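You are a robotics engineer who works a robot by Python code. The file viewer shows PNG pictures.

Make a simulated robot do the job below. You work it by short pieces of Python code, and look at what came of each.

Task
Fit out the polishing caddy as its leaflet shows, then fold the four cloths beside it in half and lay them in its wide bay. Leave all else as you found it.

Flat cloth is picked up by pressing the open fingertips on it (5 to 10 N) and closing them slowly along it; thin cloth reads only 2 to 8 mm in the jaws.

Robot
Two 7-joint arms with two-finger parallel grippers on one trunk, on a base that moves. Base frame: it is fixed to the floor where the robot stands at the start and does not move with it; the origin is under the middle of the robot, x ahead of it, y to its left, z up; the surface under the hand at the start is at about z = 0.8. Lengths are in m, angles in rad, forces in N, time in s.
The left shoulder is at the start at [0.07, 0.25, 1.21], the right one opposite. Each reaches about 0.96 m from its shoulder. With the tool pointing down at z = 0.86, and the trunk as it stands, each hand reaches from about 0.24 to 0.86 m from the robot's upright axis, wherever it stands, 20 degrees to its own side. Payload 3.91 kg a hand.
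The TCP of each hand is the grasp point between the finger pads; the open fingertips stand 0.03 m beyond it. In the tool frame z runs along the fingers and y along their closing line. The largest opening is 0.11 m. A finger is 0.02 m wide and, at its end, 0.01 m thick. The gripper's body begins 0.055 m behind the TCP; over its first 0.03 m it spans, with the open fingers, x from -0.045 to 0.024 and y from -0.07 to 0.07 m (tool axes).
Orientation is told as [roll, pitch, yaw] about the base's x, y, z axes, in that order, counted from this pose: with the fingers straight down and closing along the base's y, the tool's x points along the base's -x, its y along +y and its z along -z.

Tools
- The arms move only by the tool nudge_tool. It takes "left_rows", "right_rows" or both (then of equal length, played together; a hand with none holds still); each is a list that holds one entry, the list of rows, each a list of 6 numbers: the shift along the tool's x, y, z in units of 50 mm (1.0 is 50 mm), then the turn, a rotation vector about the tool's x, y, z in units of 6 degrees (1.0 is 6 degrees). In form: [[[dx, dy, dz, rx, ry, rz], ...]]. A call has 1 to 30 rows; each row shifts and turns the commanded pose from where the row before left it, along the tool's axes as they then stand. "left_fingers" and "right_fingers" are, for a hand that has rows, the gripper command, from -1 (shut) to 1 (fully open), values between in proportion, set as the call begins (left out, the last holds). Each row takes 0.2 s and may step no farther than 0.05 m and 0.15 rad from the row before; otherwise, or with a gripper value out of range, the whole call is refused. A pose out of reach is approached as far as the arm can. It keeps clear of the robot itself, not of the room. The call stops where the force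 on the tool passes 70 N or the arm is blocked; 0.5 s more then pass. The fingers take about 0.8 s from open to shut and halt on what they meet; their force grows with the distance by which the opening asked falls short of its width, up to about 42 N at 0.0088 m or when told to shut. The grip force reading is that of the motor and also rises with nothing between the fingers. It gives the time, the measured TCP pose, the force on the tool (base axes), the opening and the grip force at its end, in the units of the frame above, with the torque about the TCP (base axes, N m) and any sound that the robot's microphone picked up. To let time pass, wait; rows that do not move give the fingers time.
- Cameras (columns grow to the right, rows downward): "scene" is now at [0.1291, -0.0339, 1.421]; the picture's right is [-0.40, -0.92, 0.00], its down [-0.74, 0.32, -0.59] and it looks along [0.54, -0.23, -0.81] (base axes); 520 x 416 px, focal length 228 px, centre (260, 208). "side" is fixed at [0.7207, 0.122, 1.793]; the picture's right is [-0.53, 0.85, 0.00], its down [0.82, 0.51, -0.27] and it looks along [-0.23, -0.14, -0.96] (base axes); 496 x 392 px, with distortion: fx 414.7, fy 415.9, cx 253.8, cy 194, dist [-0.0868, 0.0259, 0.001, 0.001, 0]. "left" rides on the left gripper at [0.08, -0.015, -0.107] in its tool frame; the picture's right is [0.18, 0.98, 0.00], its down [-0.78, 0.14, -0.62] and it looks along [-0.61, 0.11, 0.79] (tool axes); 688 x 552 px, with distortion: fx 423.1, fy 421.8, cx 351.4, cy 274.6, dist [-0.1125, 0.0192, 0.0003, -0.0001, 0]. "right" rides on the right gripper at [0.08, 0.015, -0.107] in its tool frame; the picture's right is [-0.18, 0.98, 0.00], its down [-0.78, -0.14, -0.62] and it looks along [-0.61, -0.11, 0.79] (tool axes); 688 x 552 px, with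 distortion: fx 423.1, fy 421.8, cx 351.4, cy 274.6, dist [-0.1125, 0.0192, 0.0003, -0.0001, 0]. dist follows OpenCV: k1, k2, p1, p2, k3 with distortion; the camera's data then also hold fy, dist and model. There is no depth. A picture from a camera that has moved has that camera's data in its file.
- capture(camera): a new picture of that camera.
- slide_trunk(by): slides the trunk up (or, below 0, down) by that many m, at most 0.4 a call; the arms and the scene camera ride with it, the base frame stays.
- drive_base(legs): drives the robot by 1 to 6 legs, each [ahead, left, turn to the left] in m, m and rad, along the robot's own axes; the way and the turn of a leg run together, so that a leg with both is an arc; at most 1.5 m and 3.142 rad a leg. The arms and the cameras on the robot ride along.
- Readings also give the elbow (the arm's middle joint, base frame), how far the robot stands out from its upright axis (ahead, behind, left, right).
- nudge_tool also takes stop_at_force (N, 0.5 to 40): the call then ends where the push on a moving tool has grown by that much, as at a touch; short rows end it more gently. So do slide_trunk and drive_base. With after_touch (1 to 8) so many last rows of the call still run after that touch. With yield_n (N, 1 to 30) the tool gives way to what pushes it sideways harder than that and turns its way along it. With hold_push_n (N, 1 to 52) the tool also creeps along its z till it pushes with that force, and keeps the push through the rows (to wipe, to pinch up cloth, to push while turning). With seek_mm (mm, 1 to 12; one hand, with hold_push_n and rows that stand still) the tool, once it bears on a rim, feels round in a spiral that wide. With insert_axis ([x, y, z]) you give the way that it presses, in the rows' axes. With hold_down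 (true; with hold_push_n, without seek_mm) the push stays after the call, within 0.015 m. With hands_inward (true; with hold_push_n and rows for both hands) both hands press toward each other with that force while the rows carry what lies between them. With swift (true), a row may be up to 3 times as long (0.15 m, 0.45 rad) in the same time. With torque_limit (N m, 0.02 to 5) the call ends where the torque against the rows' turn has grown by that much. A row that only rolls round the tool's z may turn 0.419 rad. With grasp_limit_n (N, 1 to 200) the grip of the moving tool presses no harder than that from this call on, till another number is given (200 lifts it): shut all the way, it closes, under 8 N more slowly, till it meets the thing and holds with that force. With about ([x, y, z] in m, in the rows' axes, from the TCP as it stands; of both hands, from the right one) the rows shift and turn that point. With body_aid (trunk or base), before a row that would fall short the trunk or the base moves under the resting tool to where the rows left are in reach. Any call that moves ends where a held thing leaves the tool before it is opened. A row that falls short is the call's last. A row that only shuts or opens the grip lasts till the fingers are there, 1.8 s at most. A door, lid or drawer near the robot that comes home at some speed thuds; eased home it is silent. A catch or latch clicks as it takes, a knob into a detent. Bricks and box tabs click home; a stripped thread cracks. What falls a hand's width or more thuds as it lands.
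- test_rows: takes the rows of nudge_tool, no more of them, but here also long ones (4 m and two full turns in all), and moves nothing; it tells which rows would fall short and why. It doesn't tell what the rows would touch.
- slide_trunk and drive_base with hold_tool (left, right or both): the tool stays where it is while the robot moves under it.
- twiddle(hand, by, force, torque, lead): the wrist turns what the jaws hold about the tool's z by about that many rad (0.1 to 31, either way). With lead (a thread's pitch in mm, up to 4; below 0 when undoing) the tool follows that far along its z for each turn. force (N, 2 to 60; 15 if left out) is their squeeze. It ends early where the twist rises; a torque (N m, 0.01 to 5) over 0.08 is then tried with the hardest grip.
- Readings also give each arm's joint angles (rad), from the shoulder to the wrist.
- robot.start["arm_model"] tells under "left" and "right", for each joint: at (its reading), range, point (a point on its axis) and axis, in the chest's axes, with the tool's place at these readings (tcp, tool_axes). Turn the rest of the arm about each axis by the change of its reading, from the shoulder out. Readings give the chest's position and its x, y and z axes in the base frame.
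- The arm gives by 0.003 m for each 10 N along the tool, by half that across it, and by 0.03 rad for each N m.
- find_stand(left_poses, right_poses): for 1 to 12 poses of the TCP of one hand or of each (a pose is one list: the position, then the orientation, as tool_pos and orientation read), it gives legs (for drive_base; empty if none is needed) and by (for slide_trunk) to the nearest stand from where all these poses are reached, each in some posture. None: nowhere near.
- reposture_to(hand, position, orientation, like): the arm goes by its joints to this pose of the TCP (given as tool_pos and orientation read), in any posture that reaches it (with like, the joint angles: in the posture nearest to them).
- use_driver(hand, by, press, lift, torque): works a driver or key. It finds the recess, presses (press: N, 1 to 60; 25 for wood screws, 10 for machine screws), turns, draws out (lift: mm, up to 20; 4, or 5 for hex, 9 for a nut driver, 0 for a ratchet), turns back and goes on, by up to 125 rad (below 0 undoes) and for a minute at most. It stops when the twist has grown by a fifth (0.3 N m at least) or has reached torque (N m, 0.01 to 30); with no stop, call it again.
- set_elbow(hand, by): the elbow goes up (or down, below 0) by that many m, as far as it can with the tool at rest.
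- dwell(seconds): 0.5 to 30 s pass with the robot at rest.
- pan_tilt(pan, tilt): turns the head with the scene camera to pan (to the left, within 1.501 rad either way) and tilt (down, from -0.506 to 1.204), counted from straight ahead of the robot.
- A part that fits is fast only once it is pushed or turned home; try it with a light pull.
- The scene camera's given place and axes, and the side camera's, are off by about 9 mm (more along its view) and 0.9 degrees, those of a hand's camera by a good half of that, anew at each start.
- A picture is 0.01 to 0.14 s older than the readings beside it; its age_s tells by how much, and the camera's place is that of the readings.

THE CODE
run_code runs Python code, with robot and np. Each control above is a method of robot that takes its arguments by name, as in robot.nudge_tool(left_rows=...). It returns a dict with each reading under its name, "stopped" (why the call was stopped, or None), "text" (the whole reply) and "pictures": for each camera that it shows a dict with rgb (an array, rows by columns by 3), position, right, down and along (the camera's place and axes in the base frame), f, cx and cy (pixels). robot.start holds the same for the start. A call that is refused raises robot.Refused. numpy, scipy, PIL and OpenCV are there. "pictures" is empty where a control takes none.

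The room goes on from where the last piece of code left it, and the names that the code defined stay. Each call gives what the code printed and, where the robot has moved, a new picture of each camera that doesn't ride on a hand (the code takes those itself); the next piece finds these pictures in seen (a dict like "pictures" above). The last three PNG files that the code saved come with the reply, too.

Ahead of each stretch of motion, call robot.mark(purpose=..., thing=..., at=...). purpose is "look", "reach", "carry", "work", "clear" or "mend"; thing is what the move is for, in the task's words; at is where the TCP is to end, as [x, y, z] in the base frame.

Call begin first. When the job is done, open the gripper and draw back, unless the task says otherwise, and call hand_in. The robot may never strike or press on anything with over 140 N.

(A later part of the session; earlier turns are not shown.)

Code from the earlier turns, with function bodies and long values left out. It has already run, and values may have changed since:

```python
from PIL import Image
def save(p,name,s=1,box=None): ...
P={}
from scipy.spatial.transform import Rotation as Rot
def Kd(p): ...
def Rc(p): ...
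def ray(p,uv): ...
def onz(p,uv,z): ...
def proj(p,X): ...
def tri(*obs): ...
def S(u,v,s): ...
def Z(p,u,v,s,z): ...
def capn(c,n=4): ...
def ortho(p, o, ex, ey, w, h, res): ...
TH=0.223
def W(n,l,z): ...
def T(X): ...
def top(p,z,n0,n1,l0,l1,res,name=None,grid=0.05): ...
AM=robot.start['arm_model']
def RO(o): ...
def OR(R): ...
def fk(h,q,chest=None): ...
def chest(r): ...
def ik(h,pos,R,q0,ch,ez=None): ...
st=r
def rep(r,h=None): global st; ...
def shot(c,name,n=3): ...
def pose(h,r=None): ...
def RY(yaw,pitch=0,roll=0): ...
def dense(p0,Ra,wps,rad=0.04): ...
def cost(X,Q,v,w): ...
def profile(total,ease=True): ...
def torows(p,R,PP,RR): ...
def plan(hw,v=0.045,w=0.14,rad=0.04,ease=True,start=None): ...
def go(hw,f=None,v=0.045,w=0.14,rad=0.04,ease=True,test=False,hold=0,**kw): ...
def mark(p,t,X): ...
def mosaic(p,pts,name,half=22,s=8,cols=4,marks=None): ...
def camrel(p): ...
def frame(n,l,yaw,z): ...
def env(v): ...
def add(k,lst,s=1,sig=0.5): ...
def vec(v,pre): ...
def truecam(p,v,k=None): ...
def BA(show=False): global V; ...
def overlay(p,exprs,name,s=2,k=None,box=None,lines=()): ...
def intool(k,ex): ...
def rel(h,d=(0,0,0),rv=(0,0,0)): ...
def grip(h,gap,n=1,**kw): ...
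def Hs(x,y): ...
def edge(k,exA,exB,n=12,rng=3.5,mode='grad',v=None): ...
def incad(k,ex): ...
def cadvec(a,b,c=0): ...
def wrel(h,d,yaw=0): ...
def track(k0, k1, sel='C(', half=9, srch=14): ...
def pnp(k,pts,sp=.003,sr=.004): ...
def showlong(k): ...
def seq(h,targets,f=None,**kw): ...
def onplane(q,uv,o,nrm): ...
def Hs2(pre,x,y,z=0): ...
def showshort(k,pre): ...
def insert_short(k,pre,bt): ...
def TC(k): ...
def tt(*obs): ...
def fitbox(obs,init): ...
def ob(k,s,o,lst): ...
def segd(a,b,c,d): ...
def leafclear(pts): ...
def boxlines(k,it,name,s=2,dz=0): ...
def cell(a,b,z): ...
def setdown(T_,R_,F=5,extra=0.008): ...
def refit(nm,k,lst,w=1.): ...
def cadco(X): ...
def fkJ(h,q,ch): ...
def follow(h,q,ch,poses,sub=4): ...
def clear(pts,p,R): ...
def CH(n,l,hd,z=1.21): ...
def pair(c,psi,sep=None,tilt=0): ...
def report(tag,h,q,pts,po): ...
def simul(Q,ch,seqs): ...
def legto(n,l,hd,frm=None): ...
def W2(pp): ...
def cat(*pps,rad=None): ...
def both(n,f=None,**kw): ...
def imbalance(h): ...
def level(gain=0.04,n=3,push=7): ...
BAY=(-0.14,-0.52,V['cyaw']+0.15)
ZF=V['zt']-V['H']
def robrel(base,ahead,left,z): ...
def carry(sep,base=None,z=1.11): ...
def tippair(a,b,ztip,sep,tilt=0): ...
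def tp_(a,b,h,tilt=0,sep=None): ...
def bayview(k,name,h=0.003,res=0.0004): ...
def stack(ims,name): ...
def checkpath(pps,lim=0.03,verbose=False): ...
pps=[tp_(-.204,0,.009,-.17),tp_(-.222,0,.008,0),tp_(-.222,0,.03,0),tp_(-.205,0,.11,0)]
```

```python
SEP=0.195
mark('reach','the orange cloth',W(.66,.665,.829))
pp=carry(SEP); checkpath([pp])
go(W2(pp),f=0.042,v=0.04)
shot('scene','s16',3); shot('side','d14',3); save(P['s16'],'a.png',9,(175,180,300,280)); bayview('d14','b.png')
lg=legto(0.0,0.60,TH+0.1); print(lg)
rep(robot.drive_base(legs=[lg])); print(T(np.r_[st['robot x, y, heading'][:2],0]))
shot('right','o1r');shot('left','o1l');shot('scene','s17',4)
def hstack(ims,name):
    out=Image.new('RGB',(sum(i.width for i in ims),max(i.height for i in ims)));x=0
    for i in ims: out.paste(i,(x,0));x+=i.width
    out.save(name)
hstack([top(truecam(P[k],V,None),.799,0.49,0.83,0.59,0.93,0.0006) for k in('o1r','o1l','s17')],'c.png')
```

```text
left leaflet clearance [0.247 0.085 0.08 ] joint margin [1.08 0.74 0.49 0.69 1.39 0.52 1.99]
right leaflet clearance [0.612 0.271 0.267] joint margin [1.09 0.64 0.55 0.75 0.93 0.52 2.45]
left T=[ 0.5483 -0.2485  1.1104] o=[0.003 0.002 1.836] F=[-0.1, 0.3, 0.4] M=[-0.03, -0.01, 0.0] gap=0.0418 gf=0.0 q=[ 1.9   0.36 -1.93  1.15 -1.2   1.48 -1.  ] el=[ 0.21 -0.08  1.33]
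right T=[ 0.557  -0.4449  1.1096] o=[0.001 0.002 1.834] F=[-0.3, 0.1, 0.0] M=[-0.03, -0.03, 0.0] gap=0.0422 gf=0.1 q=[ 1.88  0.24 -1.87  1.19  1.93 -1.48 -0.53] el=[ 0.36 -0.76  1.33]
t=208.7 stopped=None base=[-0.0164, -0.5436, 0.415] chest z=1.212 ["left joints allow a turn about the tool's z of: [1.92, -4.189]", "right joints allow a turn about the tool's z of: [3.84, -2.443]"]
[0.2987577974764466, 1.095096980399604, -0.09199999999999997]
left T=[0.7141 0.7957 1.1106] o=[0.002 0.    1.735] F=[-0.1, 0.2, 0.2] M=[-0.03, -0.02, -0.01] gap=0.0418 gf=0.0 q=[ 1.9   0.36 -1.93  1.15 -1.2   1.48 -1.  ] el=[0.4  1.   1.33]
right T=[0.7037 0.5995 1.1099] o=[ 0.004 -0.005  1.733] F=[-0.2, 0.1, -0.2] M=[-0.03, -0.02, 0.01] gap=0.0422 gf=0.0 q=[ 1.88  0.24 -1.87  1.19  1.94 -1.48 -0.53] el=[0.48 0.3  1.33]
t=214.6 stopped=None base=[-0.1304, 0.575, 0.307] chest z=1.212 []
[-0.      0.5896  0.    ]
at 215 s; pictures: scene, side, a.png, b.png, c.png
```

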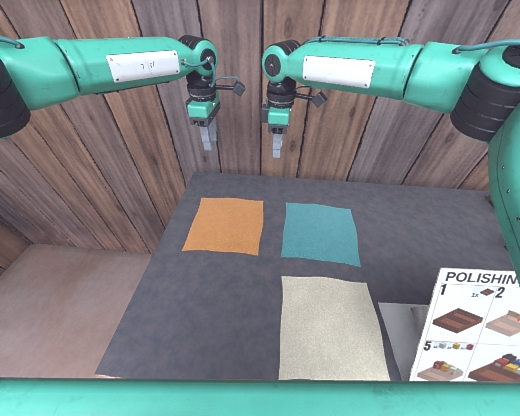

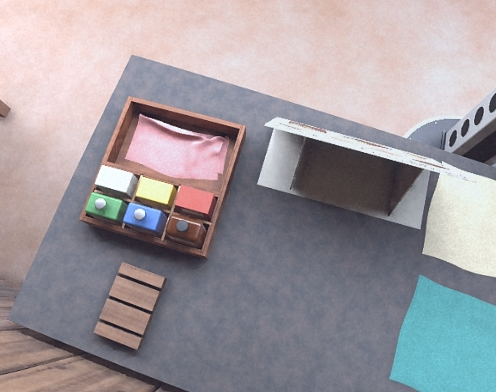

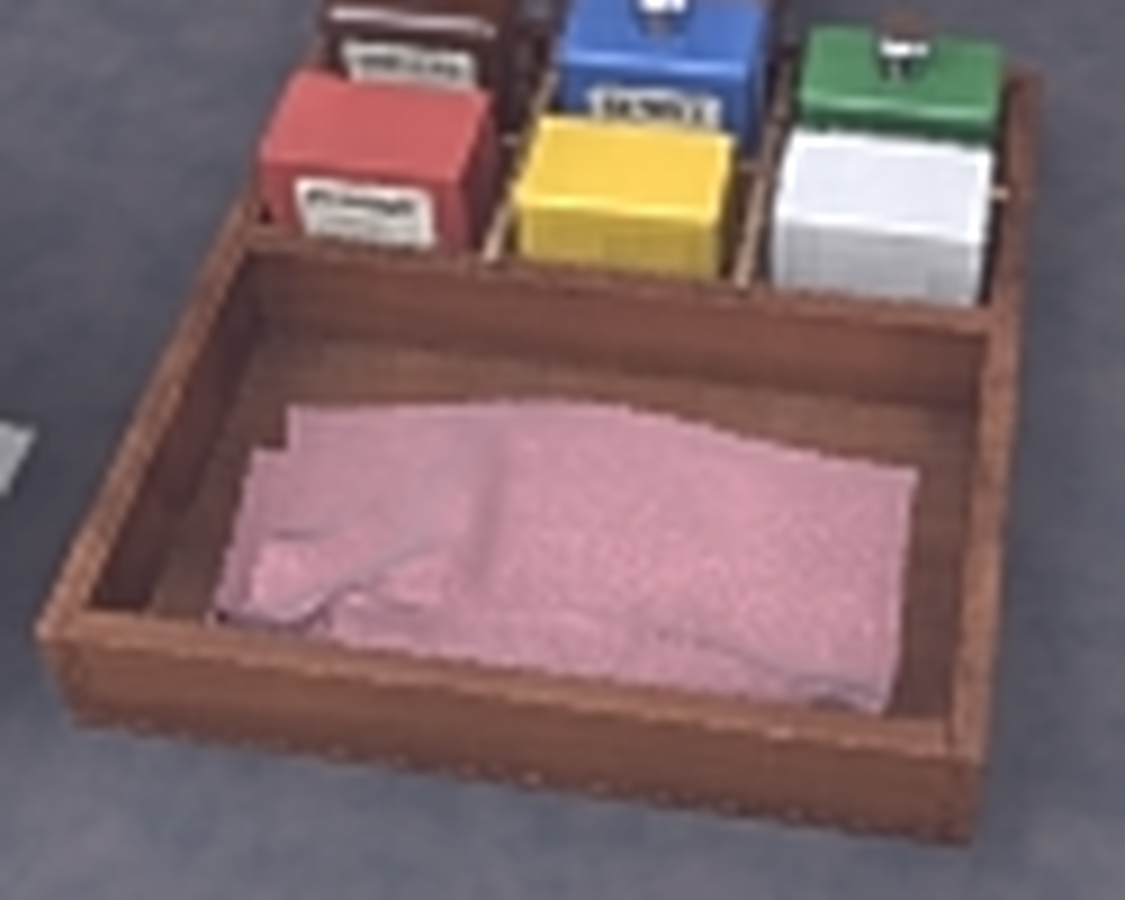

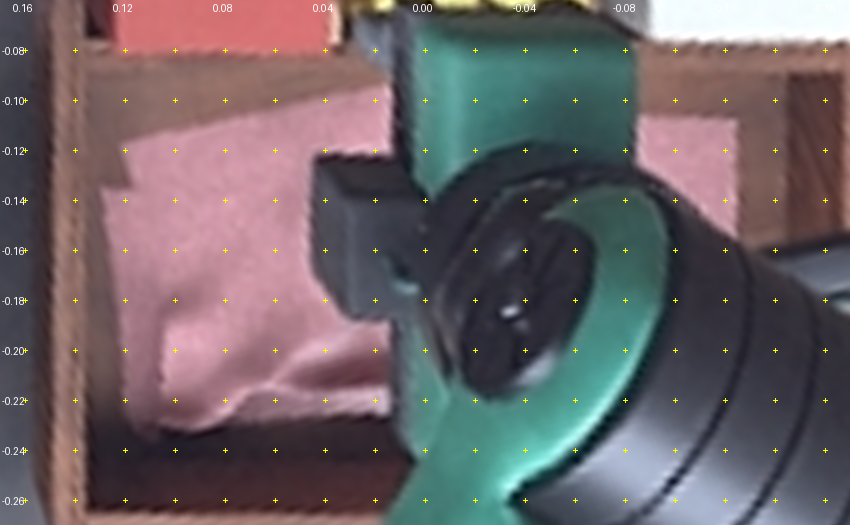

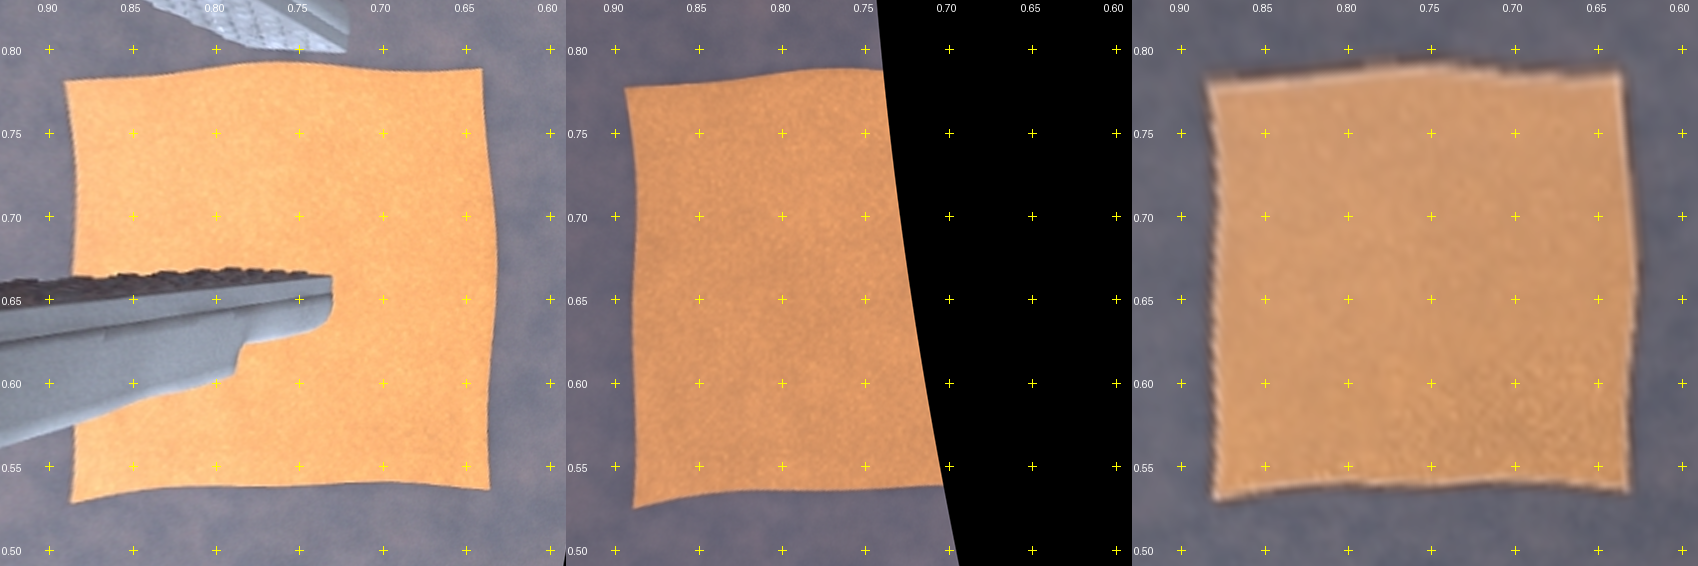

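```python
def pairfrom(R_,L_):
    R_=np.array(R_);L_=np.array(L_);d=L_-R_;return tuple((R_+L_)/2),TH+np.arctan2(-d[0],d[1]),float(np.linalg.norm(d))
def lev(pp):
    return {h:(p,R@Rot.from_rotvec([-{'left':.003,'right':.001}[h],0,0]).as_matrix()) for h,(p,R) in pp.items()}
def imb(h):
    p,R=pose(h);F=R.T@np.array(st[h+'_contact_force']);M=R.T@np.array(st[h+'_moment'])
    return np.array([M[0]-0.12*F[1],-F[2]])
CC,PSI,SEP=pairfrom((.6665,.664),(.6585,.859)); print(CC,PSI,SEP)
pps=[pair(W(*CC,.93),PSI,SEP),lev(pair(W(*CC,.837),PSI,SEP))]; checkpath(pps)
mark('reach','the orange cloth',pair(W(*CC,.829),PSI,SEP)['right'][0])
go(cat(*pps),v=0.04,rad=0.08)
mark('work','the orange cloth',pair(W(*CC,.829),PSI,SEP)['right'][0])
both(5,hold_push_n=7,hold_down=True); print(imb('left'),imb('right'))
hstack([Image.fromarray(shot(h,'o2'+h[0],1)['rgb']) for h in('left','right')],'a.png')
```

```text
(np.float64(0.6625), np.float64(0.7615000000000001)) 0.2640026474453275 0.19516403357176235
left leaflet clearance [0.6   0.587 0.538] joint margin [1.08 0.75 0.47 1.09 1.45 0.52 1.99]
right leaflet clearance [0.081 0.132 0.393] joint margin [1.09 0.47 0.54 1.06 0.93 0.52 2.45]
left T=[0.6585 0.8596 0.8366] o=[0.002 0.002 1.835] F=[-0.2, 0.5, 0.5] M=[-0.06, -0.03, -0.01] gap=0.0418 gf=0.0 q=[ 1.58  0.5  -2.1   1.32 -1.42  1.06 -0.84] el=[0.39 1.05 1.21]
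right T=[0.6665 0.6641 0.8364] o=[-0.003  0.005  1.833] F=[-0.1, 0.0, 0.6] M=[0.0, -0.01, 0.0] gap=0.0422 gf=0.0 q=[ 1.52  0.07 -2.02  1.11  1.72 -1.14 -0.5 ] el=[0.49 0.37 1.18]
t=217.0 stopped=None base=[-0.1304, 0.5749, 0.307] chest z=1.212 ["left joints allow a turn about the tool's z of: [2.094, -4.014]", "right joints allow a turn about the tool's z of: [3.665, -2.443]"]
left T=[0.6586 0.8596 0.8292] o=[ 0.    -0.002  1.833] F=[-0.3, 2.1, 7.1] M=[0.02, 0.09, -0.04] gap=0.0418 gf=0.0 q=[ 1.56  0.49 -2.1   1.31 -1.43  1.06 -0.84] el=[0.39 1.05 1.2 ]
right T=[0.6667 0.6642 0.8291] o=[-0.003  0.005  1.831] F=[0.4, -1.7, 8.2] M=[-0.14, 0.14, 0.02] gap=0.0422 gf=0.0 q=[ 1.5   0.06 -2.02  1.09  1.72 -1.13 -0.51] el=[0.49 0.37 1.18]
t=218.2 stopped=None base=[-0.1304, 0.5749, 0.307] chest z=1.213 ["left joints allow a turn about the tool's z of: [2.094, -4.014]", "right joints allow a turn about the tool's z of: [3.665, -2.443]"]
[-0.0511  7.0958] [-0.1744  8.1913]
at 218 s; pictures: scene, side, a.png
```

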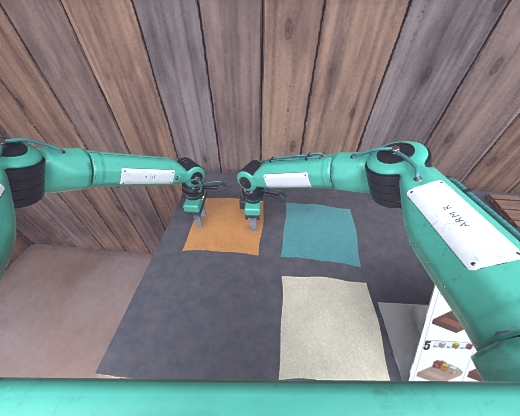

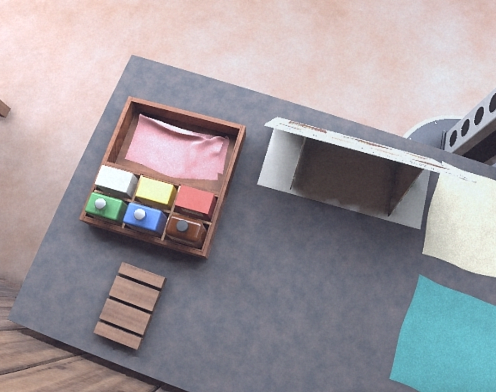

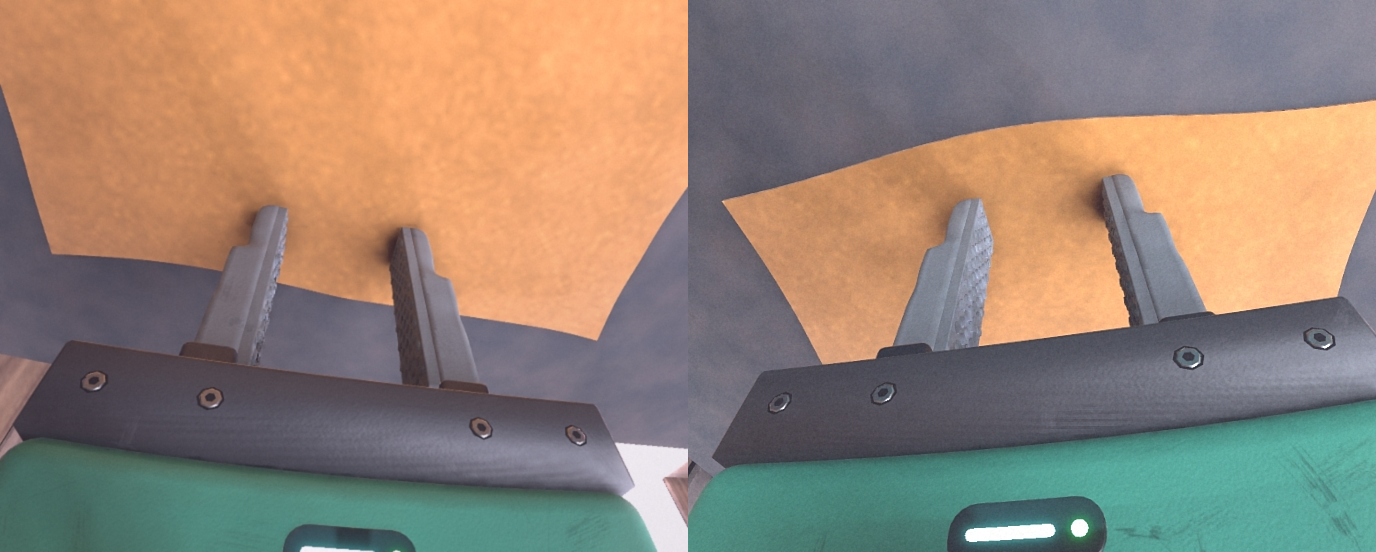

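```python
def pinch(gain=0.028):
    a={}
    for h in('left','right'):
        a[h+'_rows']=[[[0,0,0,float(gain*imb(h)[0]/np.radians(6)),0,0]]+[[0.]*6]*7]; a[h+'_fingers']=-1
    return rep(robot.nudge_tool(**a,hold_push_n=7,grasp_limit_n=30))
pinch()
hstack([Image.fromarray(shot(h,'o3'+h[0],1)['rgb']) for h in('left','right')],'a.png')
top(truecam(shot('scene','s18',2),V),.799,0.49,0.83,0.59,0.93,0.0006,'b.png');
```

```text
left T=[0.6587 0.8591 0.8292] o=[0.002 0.004 1.831] F=[-0.1, -0.5, 5.1] M=[-0.02, -0.08, -0.02] gap=0.0023 gf=25.7 q=[ 1.56  0.49 -2.1   1.31 -1.43  1.06 -0.84] el=[0.39 1.05 1.2 ]
right T=[0.667  0.6657 0.8295] o=[-0.004 -0.005  1.84 ] F=[1.0, 3.0, 7.7] M=[0.03, -0.05, 0.01] gap=0.0019 gf=25.2 q=[ 1.5   0.07 -2.01  1.09  1.71 -1.13 -0.52] el=[0.49 0.37 1.18]
t=220.5 stopped=None base=[-0.1304, 0.575, 0.307] chest z=1.213 ["left joints allow a turn about the tool's z of: [2.094, -4.014]", "right joints allow a turn about the tool's z of: [3.665, -2.443]"]
at 221 s; pictures: scene, side, a.png, b.png
```

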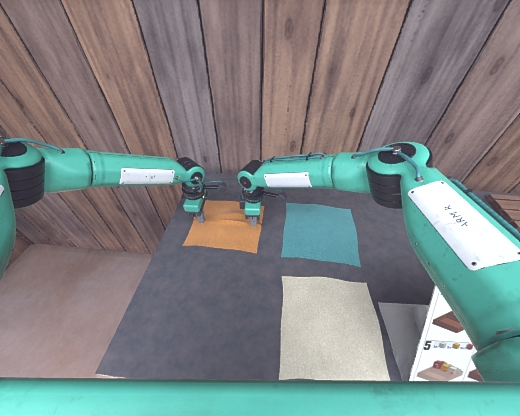

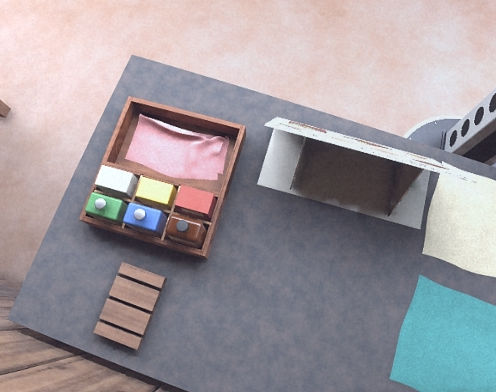

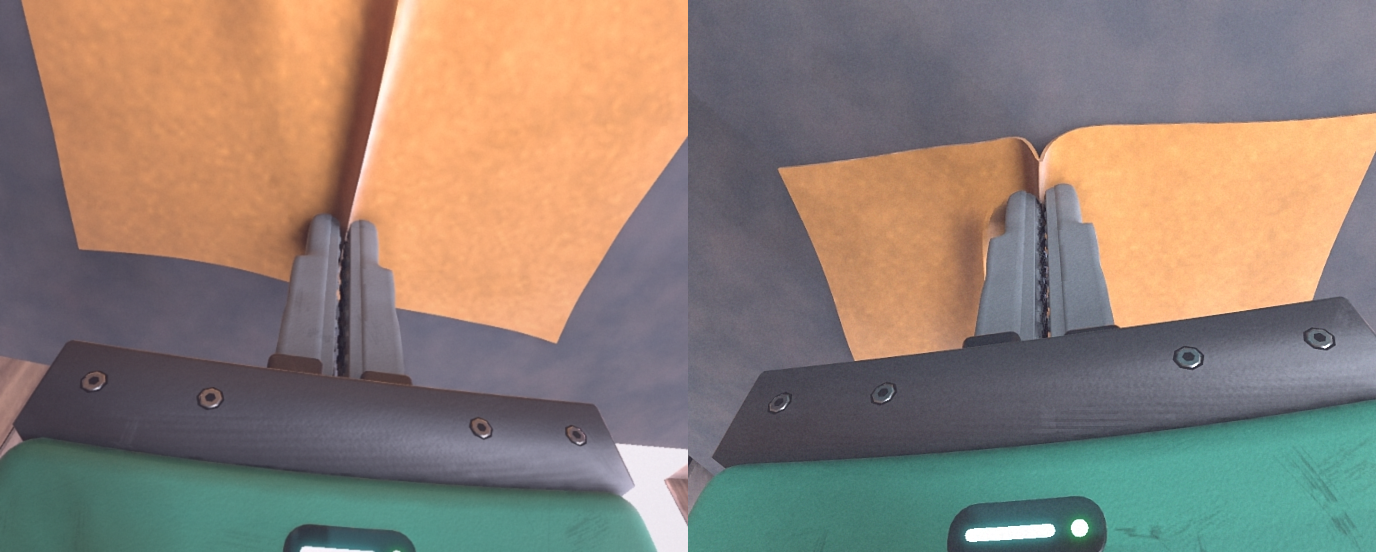

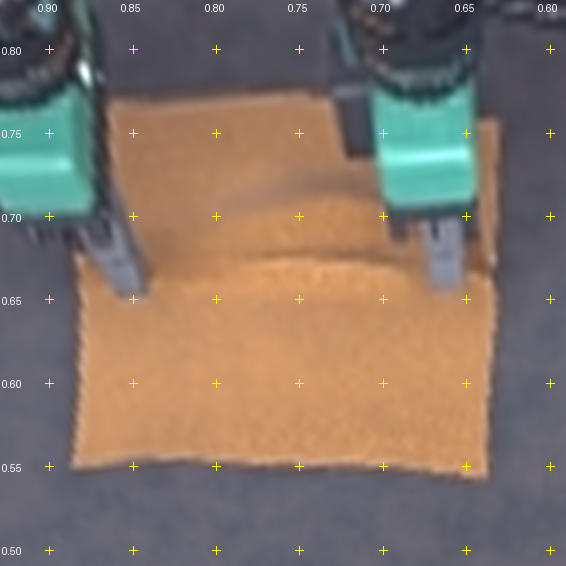

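```python
SEP2=SEP-0.006
pps=[pair(W(*CC,.86),PSI,SEP2),pair(W(*CC,.99),PSI,SEP2),carry(SEP2)]; checkpath(pps)
mark('work','the orange cloth',pps[-1]['right'][0])
go(cat(*pps),v=0.022,w=0.08)
hstack([Image.fromarray(shot(h,'o4'+h[0],1)['rgb']) for h in('left','right')],'a.png')
save(shot('scene','s19',1),'b.png',9,(185,120,310,200))
```

```text
left leaflet clearance [0.601 0.585 0.533] joint margin [1.08 0.74 0.47 1.1  1.44 0.52 2.01]
right leaflet clearance [0.078 0.128 0.396] joint margin [1.09 0.47 0.55 1.04 0.94 0.52 2.47]
left T=[0.7108 0.7876 1.1076] o=[0.005 0.    1.733] F=[-0.3, -0.6, 0.2] M=[0.0, -0.08, 0.0] gap=0.0023 gf=25.7 q=[ 1.89  0.35 -1.91  1.16 -1.21  1.49 -0.98] el=[0.4  1.   1.32]
right T=[0.6993 0.5996 1.1066] o=[0.005 0.007 1.723] F=[-0.3, 0.5, 0.2] M=[0.01, -0.02, 0.01] gap=0.0019 gf=24.9 q=[ 1.88  0.25 -1.86  1.2   1.92 -1.49 -0.51] el=[0.48 0.3  1.32]
t=224.2 stopped=None base=[-0.1304, 0.575, 0.307] chest z=1.211 ["left joints allow a turn about the tool's z of: [1.92, -4.189]", "right joints allow a turn about the tool's z of: [3.84, -2.443]"]
at 225 s; pictures: scene, side, a.png, b.png
```

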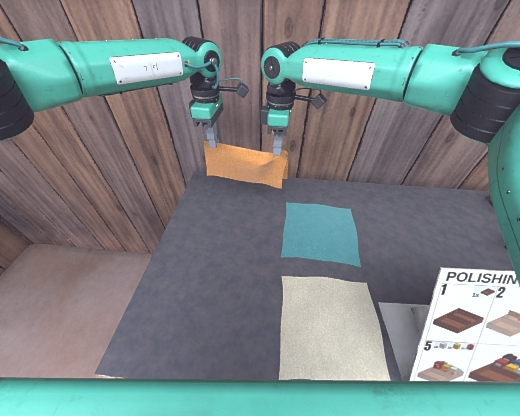

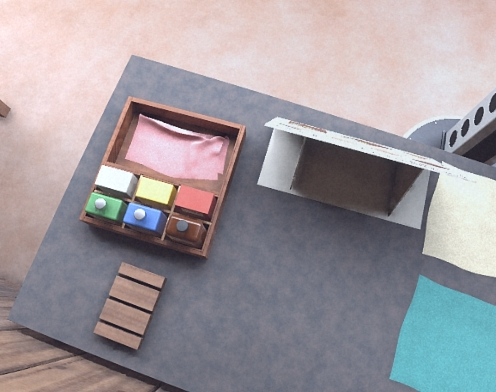

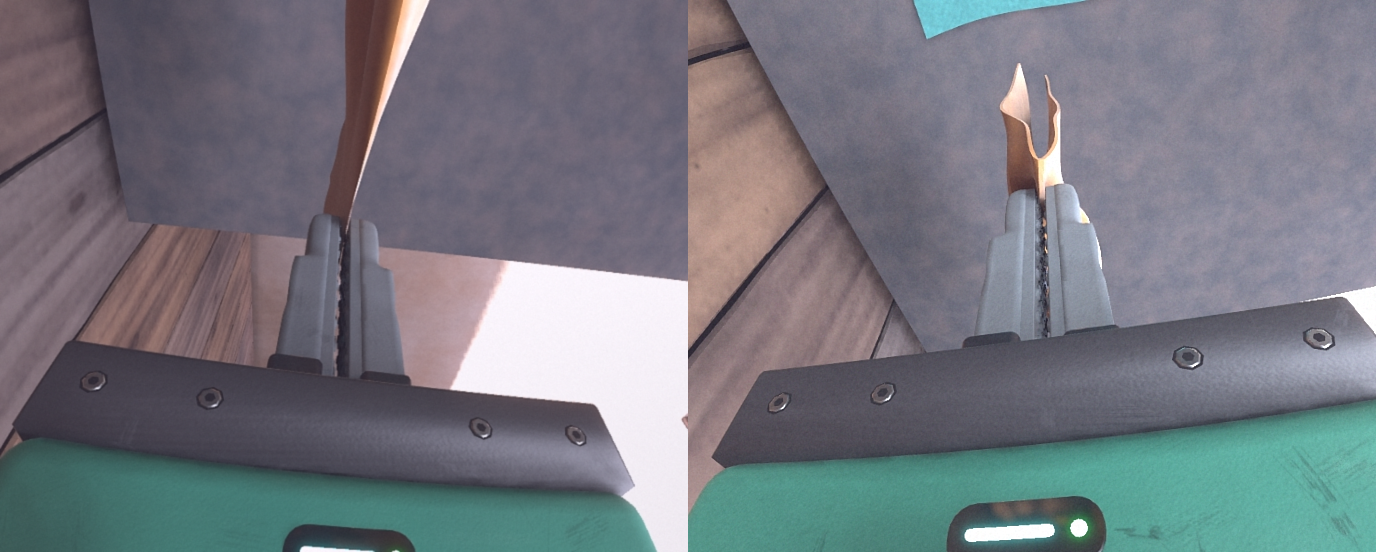

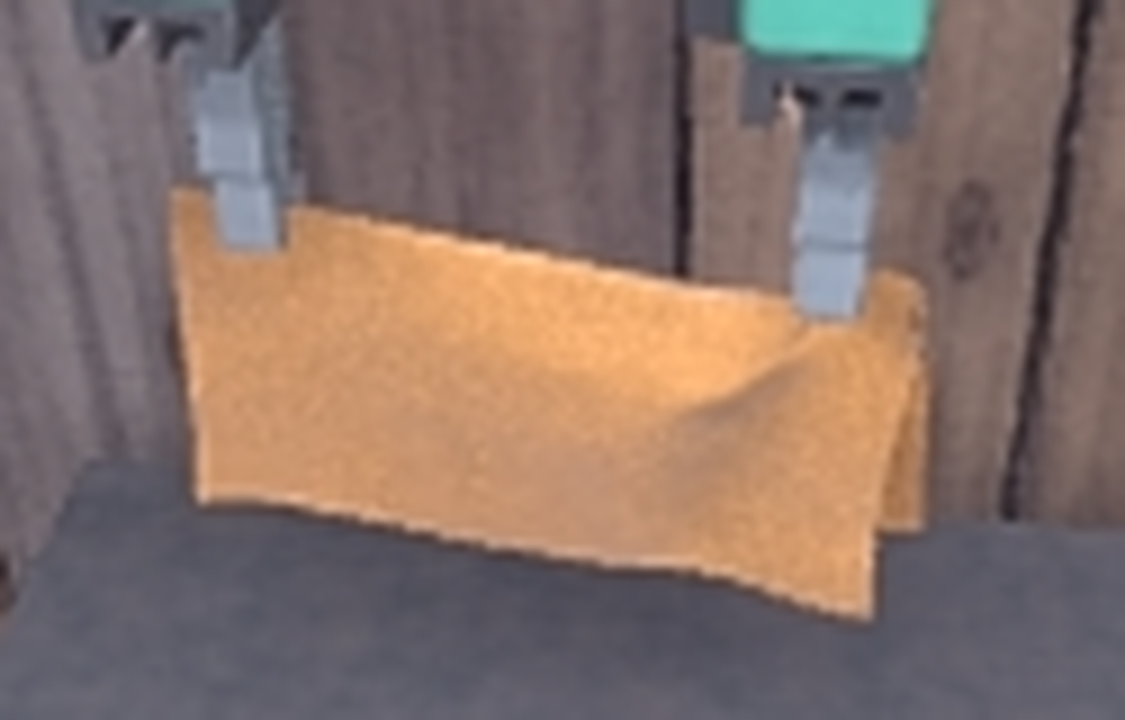

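```python
ql=truecam(P['pk11l'],V,None);qs=TC('d13')
for h in(.005,.012,.02,.028):
    a1=cadco(onz(ql,S(577,30,1.5),ZF+h)); C=env(V)['C']; X=onz(qs,proj(qs,C(-.2135,.03,-V['H']+.003))[0],ZF+h); print(h,a1.round(3),cadco(X).round(3))
mark('carry','the orange cloth',tp_(-.205,0,.022)['right'][0])
rep(robot.drive_base(legs=[legto(*BAY)])); print(T(np.r_[st['robot x, y, heading'][:2],0]))
p=shot('right','o5r',1); overlay(p,['C(-Do,-Wi)','C(-Dw,-Wi)','C(-Do,Wi)','C(-Dw,Wi)','C(Do,-Wo)'],'a.png',s=2);
```

```text
0.005 [-0.21   0.028 -0.043] [-0.213  0.031 -0.043]
0.012 [-0.209  0.028 -0.036] [-0.21   0.032 -0.036]
0.02 [-0.209  0.027 -0.028] [-0.207  0.035 -0.028]
0.028 [-0.208  0.026 -0.02 ] [-0.204  0.037 -0.02 ]
left T=[ 0.5521 -0.2142  1.1069] o=[0.005 0.    1.868] F=[-0.2, 0.1, 0.1] M=[-0.08, -0.06, -0.02] gap=0.0023 gf=25.7 q=[ 1.89  0.35 -1.91  1.17 -1.21  1.49 -0.98] el=[ 0.22 -0.05  1.32]
right T=[ 0.5661 -0.4025  1.1061] o=[0.005 0.007 1.859] F=[0.2, 0.4, -0.1] M=[0.04, 0.06, -0.02] gap=0.0019 gf=25.4 q=[ 1.88  0.25 -1.86  1.2   1.92 -1.49 -0.51] el=[ 0.39 -0.73  1.32]
t=230.8 stopped=None base=[-0.0062, -0.5219, 0.448] chest z=1.211 []
[-0.1215 -0.5076  0.    ]
at 231 s; pictures: scene, side, a.png
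```

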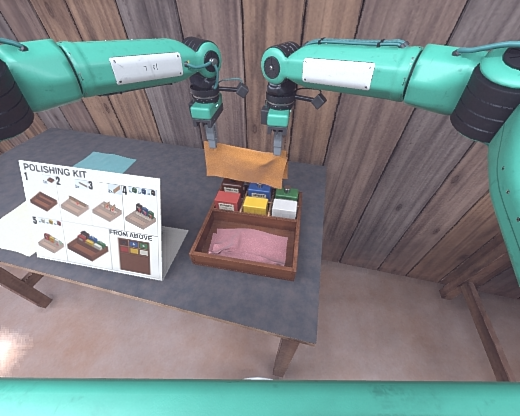

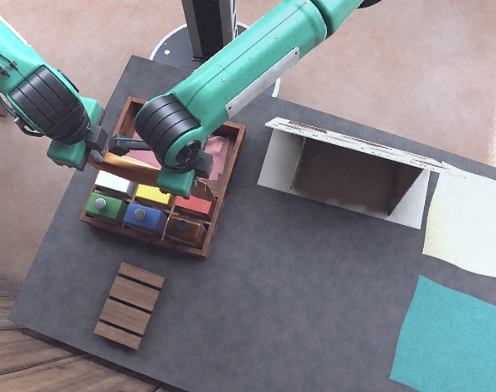

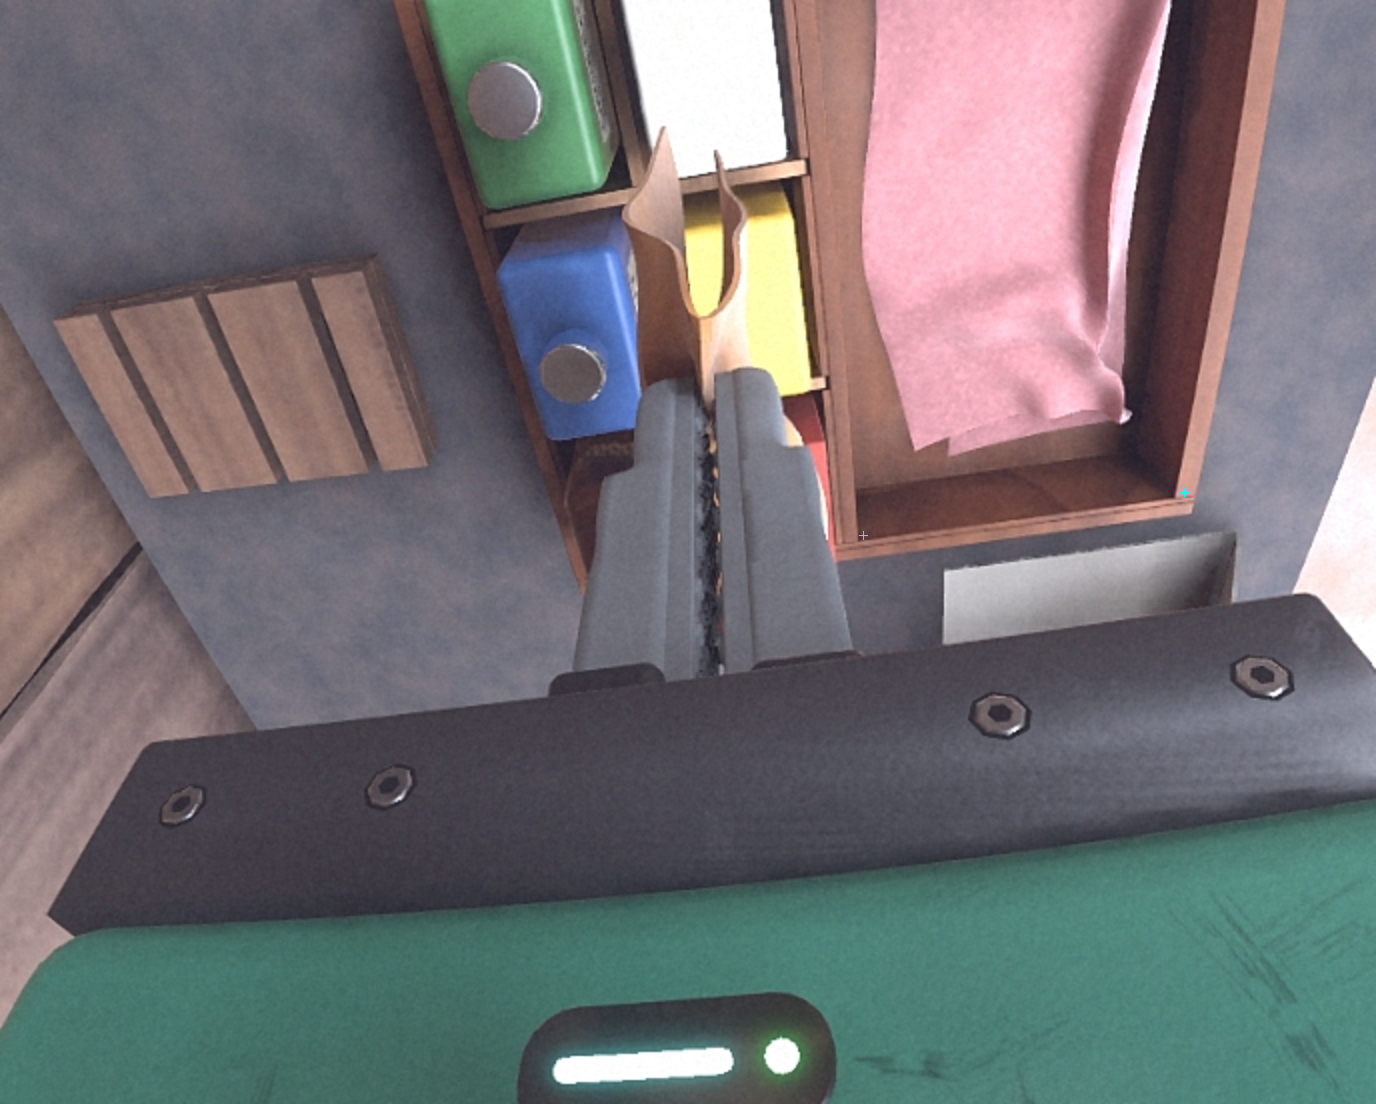

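```python
pa=[tp_(-.108,0,.215),tp_(-.104,0,.15)]
pb=[tp_(-.110,0,.118),tp_(-.135,0,.088,-.1),tp_(-.175,0,.050,-.2),tp_(-.208,0,.020,-.22)]
checkpath(pa+pb)
go(cat(*pa),v=0.022)
shot('side','d15',1)
go(cat(*pb),v=0.012,rad=0.03)
shot('right','o6r',1);shot('left','o6l',1);shot('side','d16',2)
stack([bayview(k,None,h=.008) for k in('o6l','o6r','d16')],'a.png'); hstack([Image.fromarray(P[k]['rgb']) for k in('o6l','o6r')],'b.png')
```

```text
left leaflet clearance [0.202 0.052 0.078] joint margin [1.08 0.74 0.38 0.58 0.92 0.51 2.01]
right leaflet clearance [0.577 0.263 0.262] joint margin [1.09 0.65 0.41 0.58 0.94 0.52 2.48]
left T=[ 0.4798 -0.2531  0.9871] o=[ 0.    -0.002  1.838] F=[-0.2, -0.6, 0.3] M=[-0.01, -0.06, -0.02] gap=0.0023 gf=25.8 q=[ 1.79  0.44 -1.99  1.52 -1.35  1.27 -0.75] el=[ 0.21 -0.02  1.29]
right T=[ 0.4886 -0.4416  0.9873] o=[ 0.004 -0.002  1.84 ] F=[0.0, 0.8, -0.1] M=[-0.01, 0.03, -0.01] gap=0.0019 gf=25.3 q=[ 1.78  0.4  -1.94  1.6   1.76 -1.28 -0.25] el=[ 0.39 -0.79  1.28]
t=234.4 stopped=None base=[-0.0062, -0.5219, 0.448] chest z=1.211 ["left joints allow a turn about the tool's z of: [2.269, -4.014]", "right joints allow a turn about the tool's z of: [3.491, -2.618]"]
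left T=[ 0.3693 -0.258   0.8562] o=[-0.22   0.004  1.841] F=[0.3, -0.6, 0.7] M=[-0.11, 0.01, -0.03] gap=0.0023 gf=25.7 q=[ 1.69  0.56 -2.19  1.95 -1.95  0.96 -0.21] el=[0.18 0.02 1.24]
right T=[ 0.3786 -0.4467  0.856 ] o=[-0.22  -0.002  1.843] F=[-0.5, 1.7, 0.3] M=[-0.02, 0.01, 0.0] gap=0.0019 gf=24.9 q=[ 1.68  0.32 -2.16  1.94  1.21 -1.08  0.35] el=[ 0.4  -0.76  1.24]
t=238.5 stopped=None base=[-0.0062, -0.5219, 0.448] chest z=1.210 ["left joints allow a turn about the tool's z of: [2.967, -3.491]", "right joints allow a turn about the tool's z of: [3.491, -3.491]"]
at 239 s; pictures: scene, side, a.png, b.png
```

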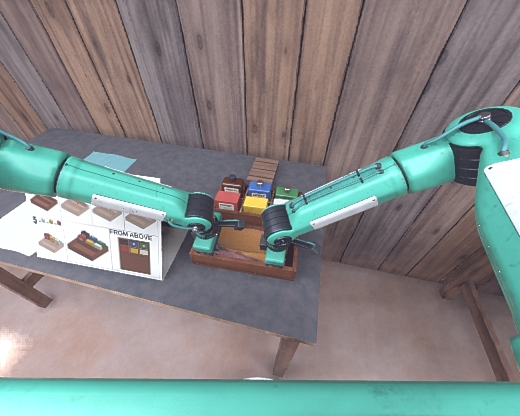

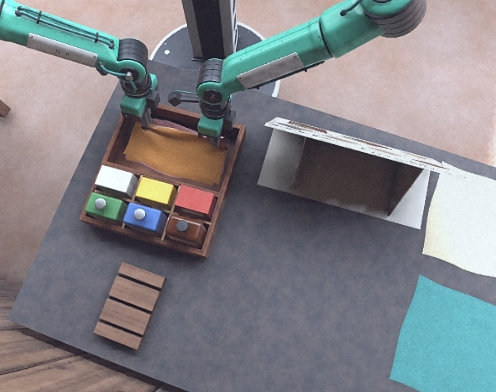

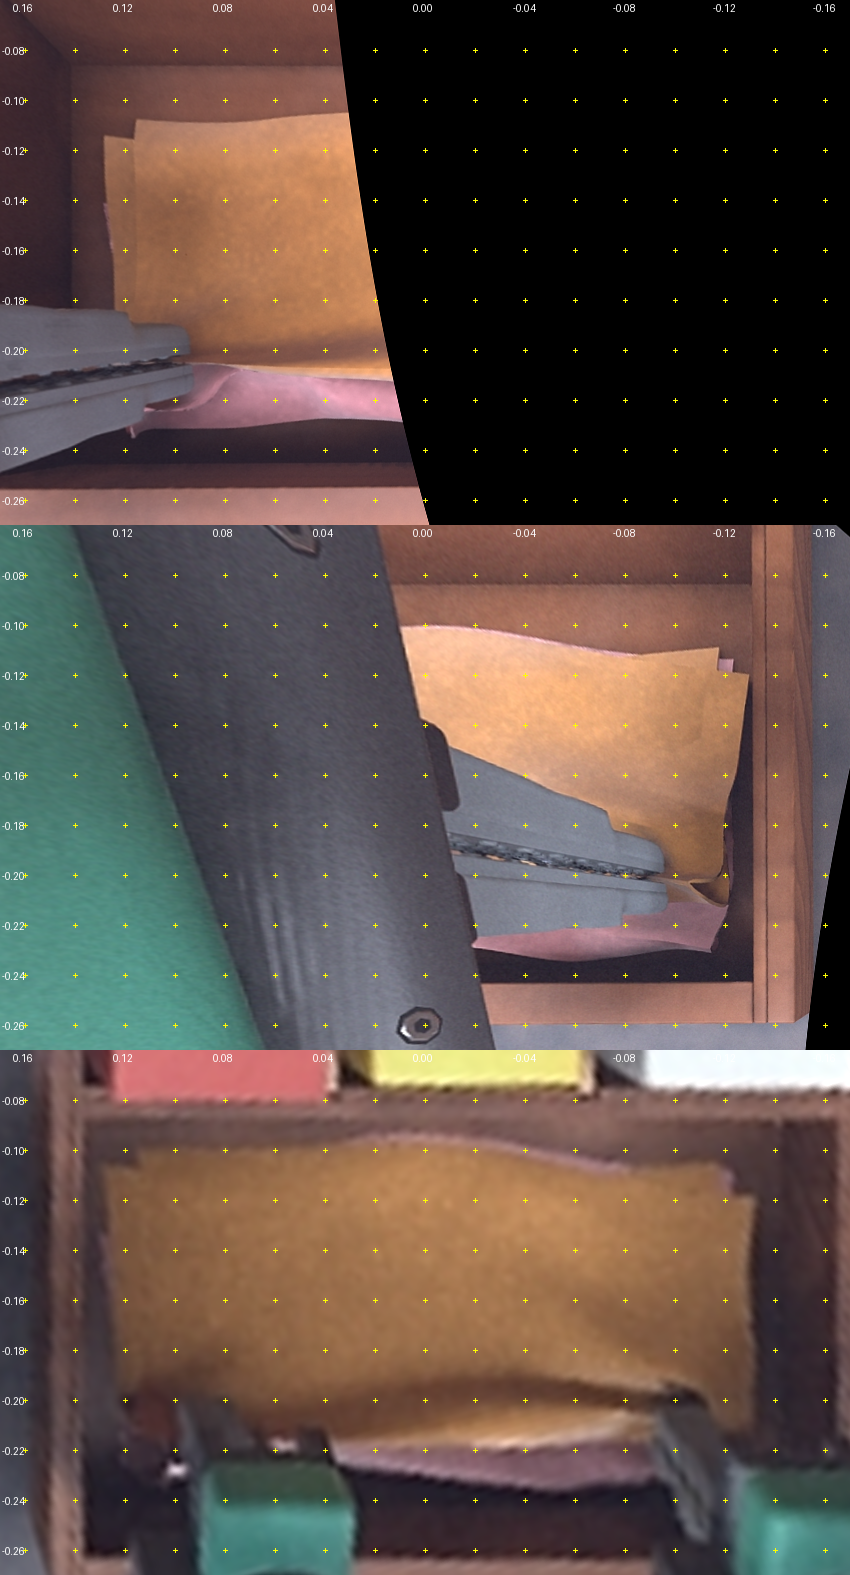

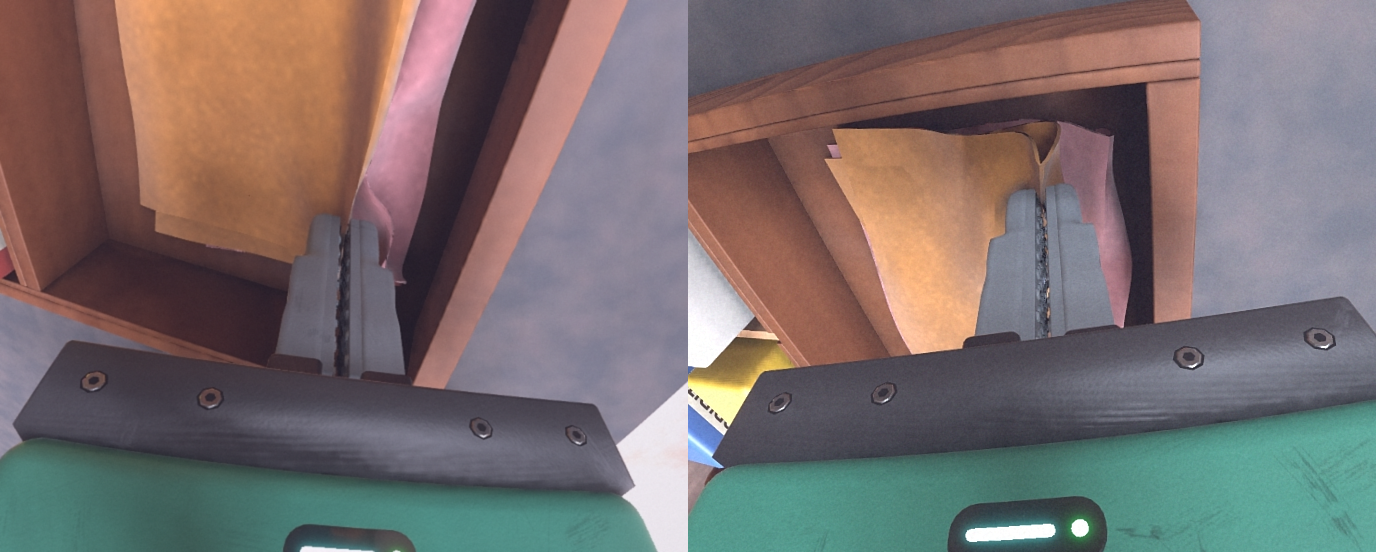

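```python
mark('clear','the orange cloth',tp_(-.205,0,.11)['right'][0])
both(2,f=0.016,grasp_limit_n=200)
pps=[tp_(-.222,0,.021,0),tp_(-.222,0,.045,0),tp_(-.205,0,.11,0)]
checkpath(pps)
go(cat(*pps),v=0.009,w=0.06,rad=0.008)
shot('right','o7r',1);shot('left','o7l',1);shot('side','d17',2)
hstack([Image.fromarray(P[k]['rgb']) for k in('o7l','o7r')],'a.png'); bayview('d17','b.png',h=.008);
```

```text
left T=[ 0.3694 -0.2579  0.8564] o=[-0.22   0.004  1.841] F=[0.1, 0.3, 0.7] M=[-0.04, 0.02, -0.01] gap=0.0163 gf=0.1 q=[ 1.69  0.56 -2.19  1.95 -1.95  0.96 -0.21] el=[0.18 0.02 1.24]
right T=[ 0.3782 -0.4469  0.8555] o=[-0.227  0.002  1.841] F=[-0.4, -0.1, 0.0] M=[0.01, -0.04, 0.01] gap=0.0160 gf=0.1 q=[ 1.68  0.32 -2.16  1.94  1.2  -1.08  0.36] el=[ 0.4  -0.76  1.24]
t=239.3 stopped=None base=[-0.0062, -0.5219, 0.448] chest z=1.210 ["left joints allow a turn about the tool's z of: [2.967, -3.491]", "right joints allow a turn about the tool's z of: [3.491, -3.491]"]
left leaflet clearance [0.199 0.051 0.078] joint margin [1.15 0.92 0.38 0.58 0.92 0.86 2.48]
right leaflet clearance [0.579 0.264 0.267] joint margin [1.19 0.72 0.4  0.58 1.21 0.84 2.65]
left T=[ 0.3789 -0.2573  0.9465] o=[0.    0.    1.843] F=[0.1, -0.1, 0.1] M=[0.03, 0.0, 0.0] gap=0.0163 gf=0.1 q=[ 1.82  0.56 -2.08  1.87 -1.47  1.15 -0.51] el=[0.18 0.02 1.29]
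right T=[ 0.388  -0.4458  0.9471] o=[0.    0.    1.841] F=[0.3, 0.2, 0.1] M=[-0.02, 0.04, 0.0] gap=0.0160 gf=0.0 q=[ 1.78  0.4  -2.02  1.89  1.65 -1.17  0.04] el=[ 0.39 -0.79  1.28]
t=242.9 stopped=None base=[-0.0062, -0.5219, 0.448] chest z=1.211 ["left joints allow a turn about the tool's z of: [2.443, -3.665]", "right joints allow a turn about the tool's z of: [2.967, -2.967]"]
at 243 s; pictures: scene, side, a.png, b.png
```

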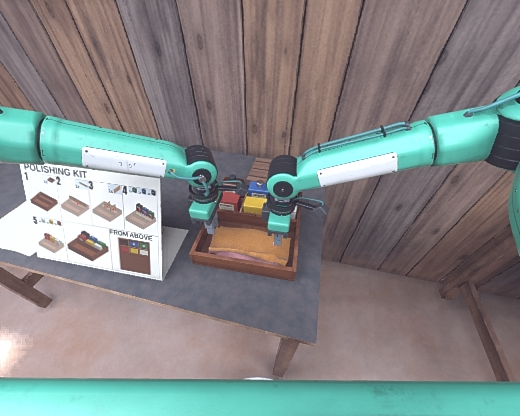

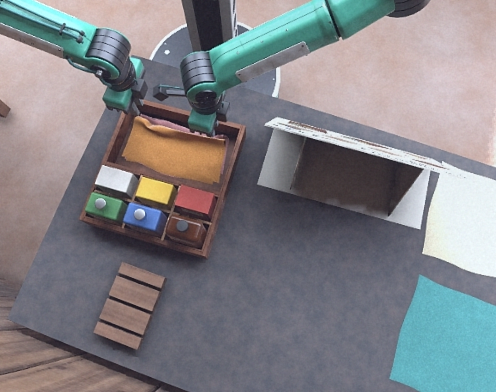

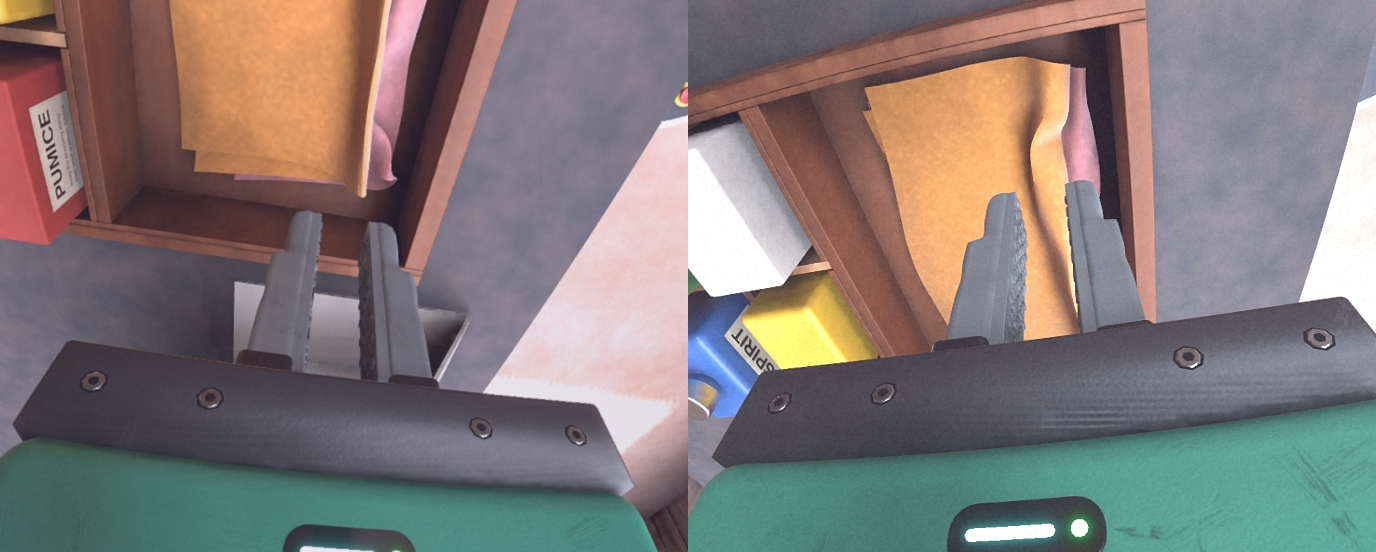

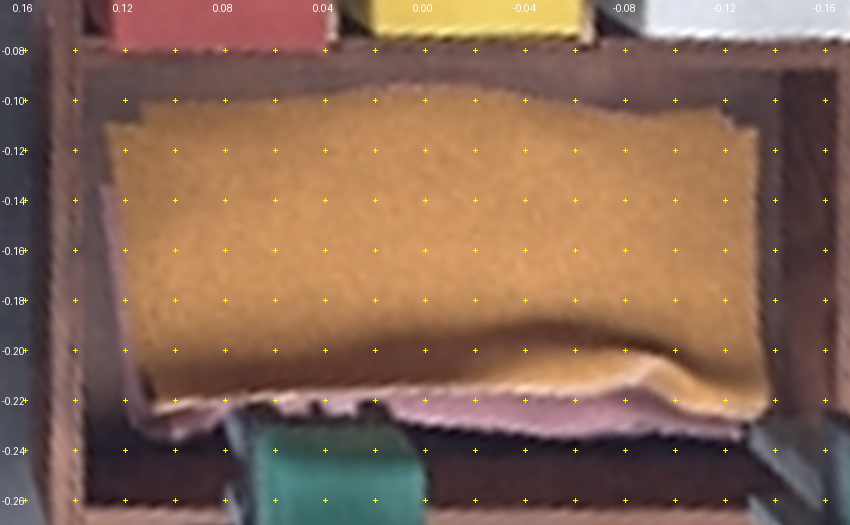

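```python
C=env(V)['C']
def sidepx(k,a,b,h): return proj(TC(k),C(a,b,-V['H']+h))[0]
for nm,k,uv,ab in[('left end','o7l',(362,196),(-.2245,.108)),('kink','o7r',(343,148),(-.203,-.092)),('right end','o7r',(382,64),(-.227,-.135)),('upper L corner','o7l',(182,149),(-.1015,.113))]:
    X,e_=tri((truecam(P[k],V,None),uv),(TC('d17'),sidepx('d17',*ab,.008))); print(nm,(cadco(X)+[0,0,V['H']]).round(3),e_.round(4))
save(shot('scene','s20',2),'a.png',9,(180,180,305,285))
```

```text
left end [-0.214  0.114  0.037] [0.0009 0.0009]
kink [-0.195 -0.085  0.027] [0.0005 0.0005]
right end [-0.22  -0.125  0.029] [0.0016 0.0016]
upper L corner [-0.104  0.115  0.007] [0.0033 0.0033]
at 243 s; pictures: a.png
```

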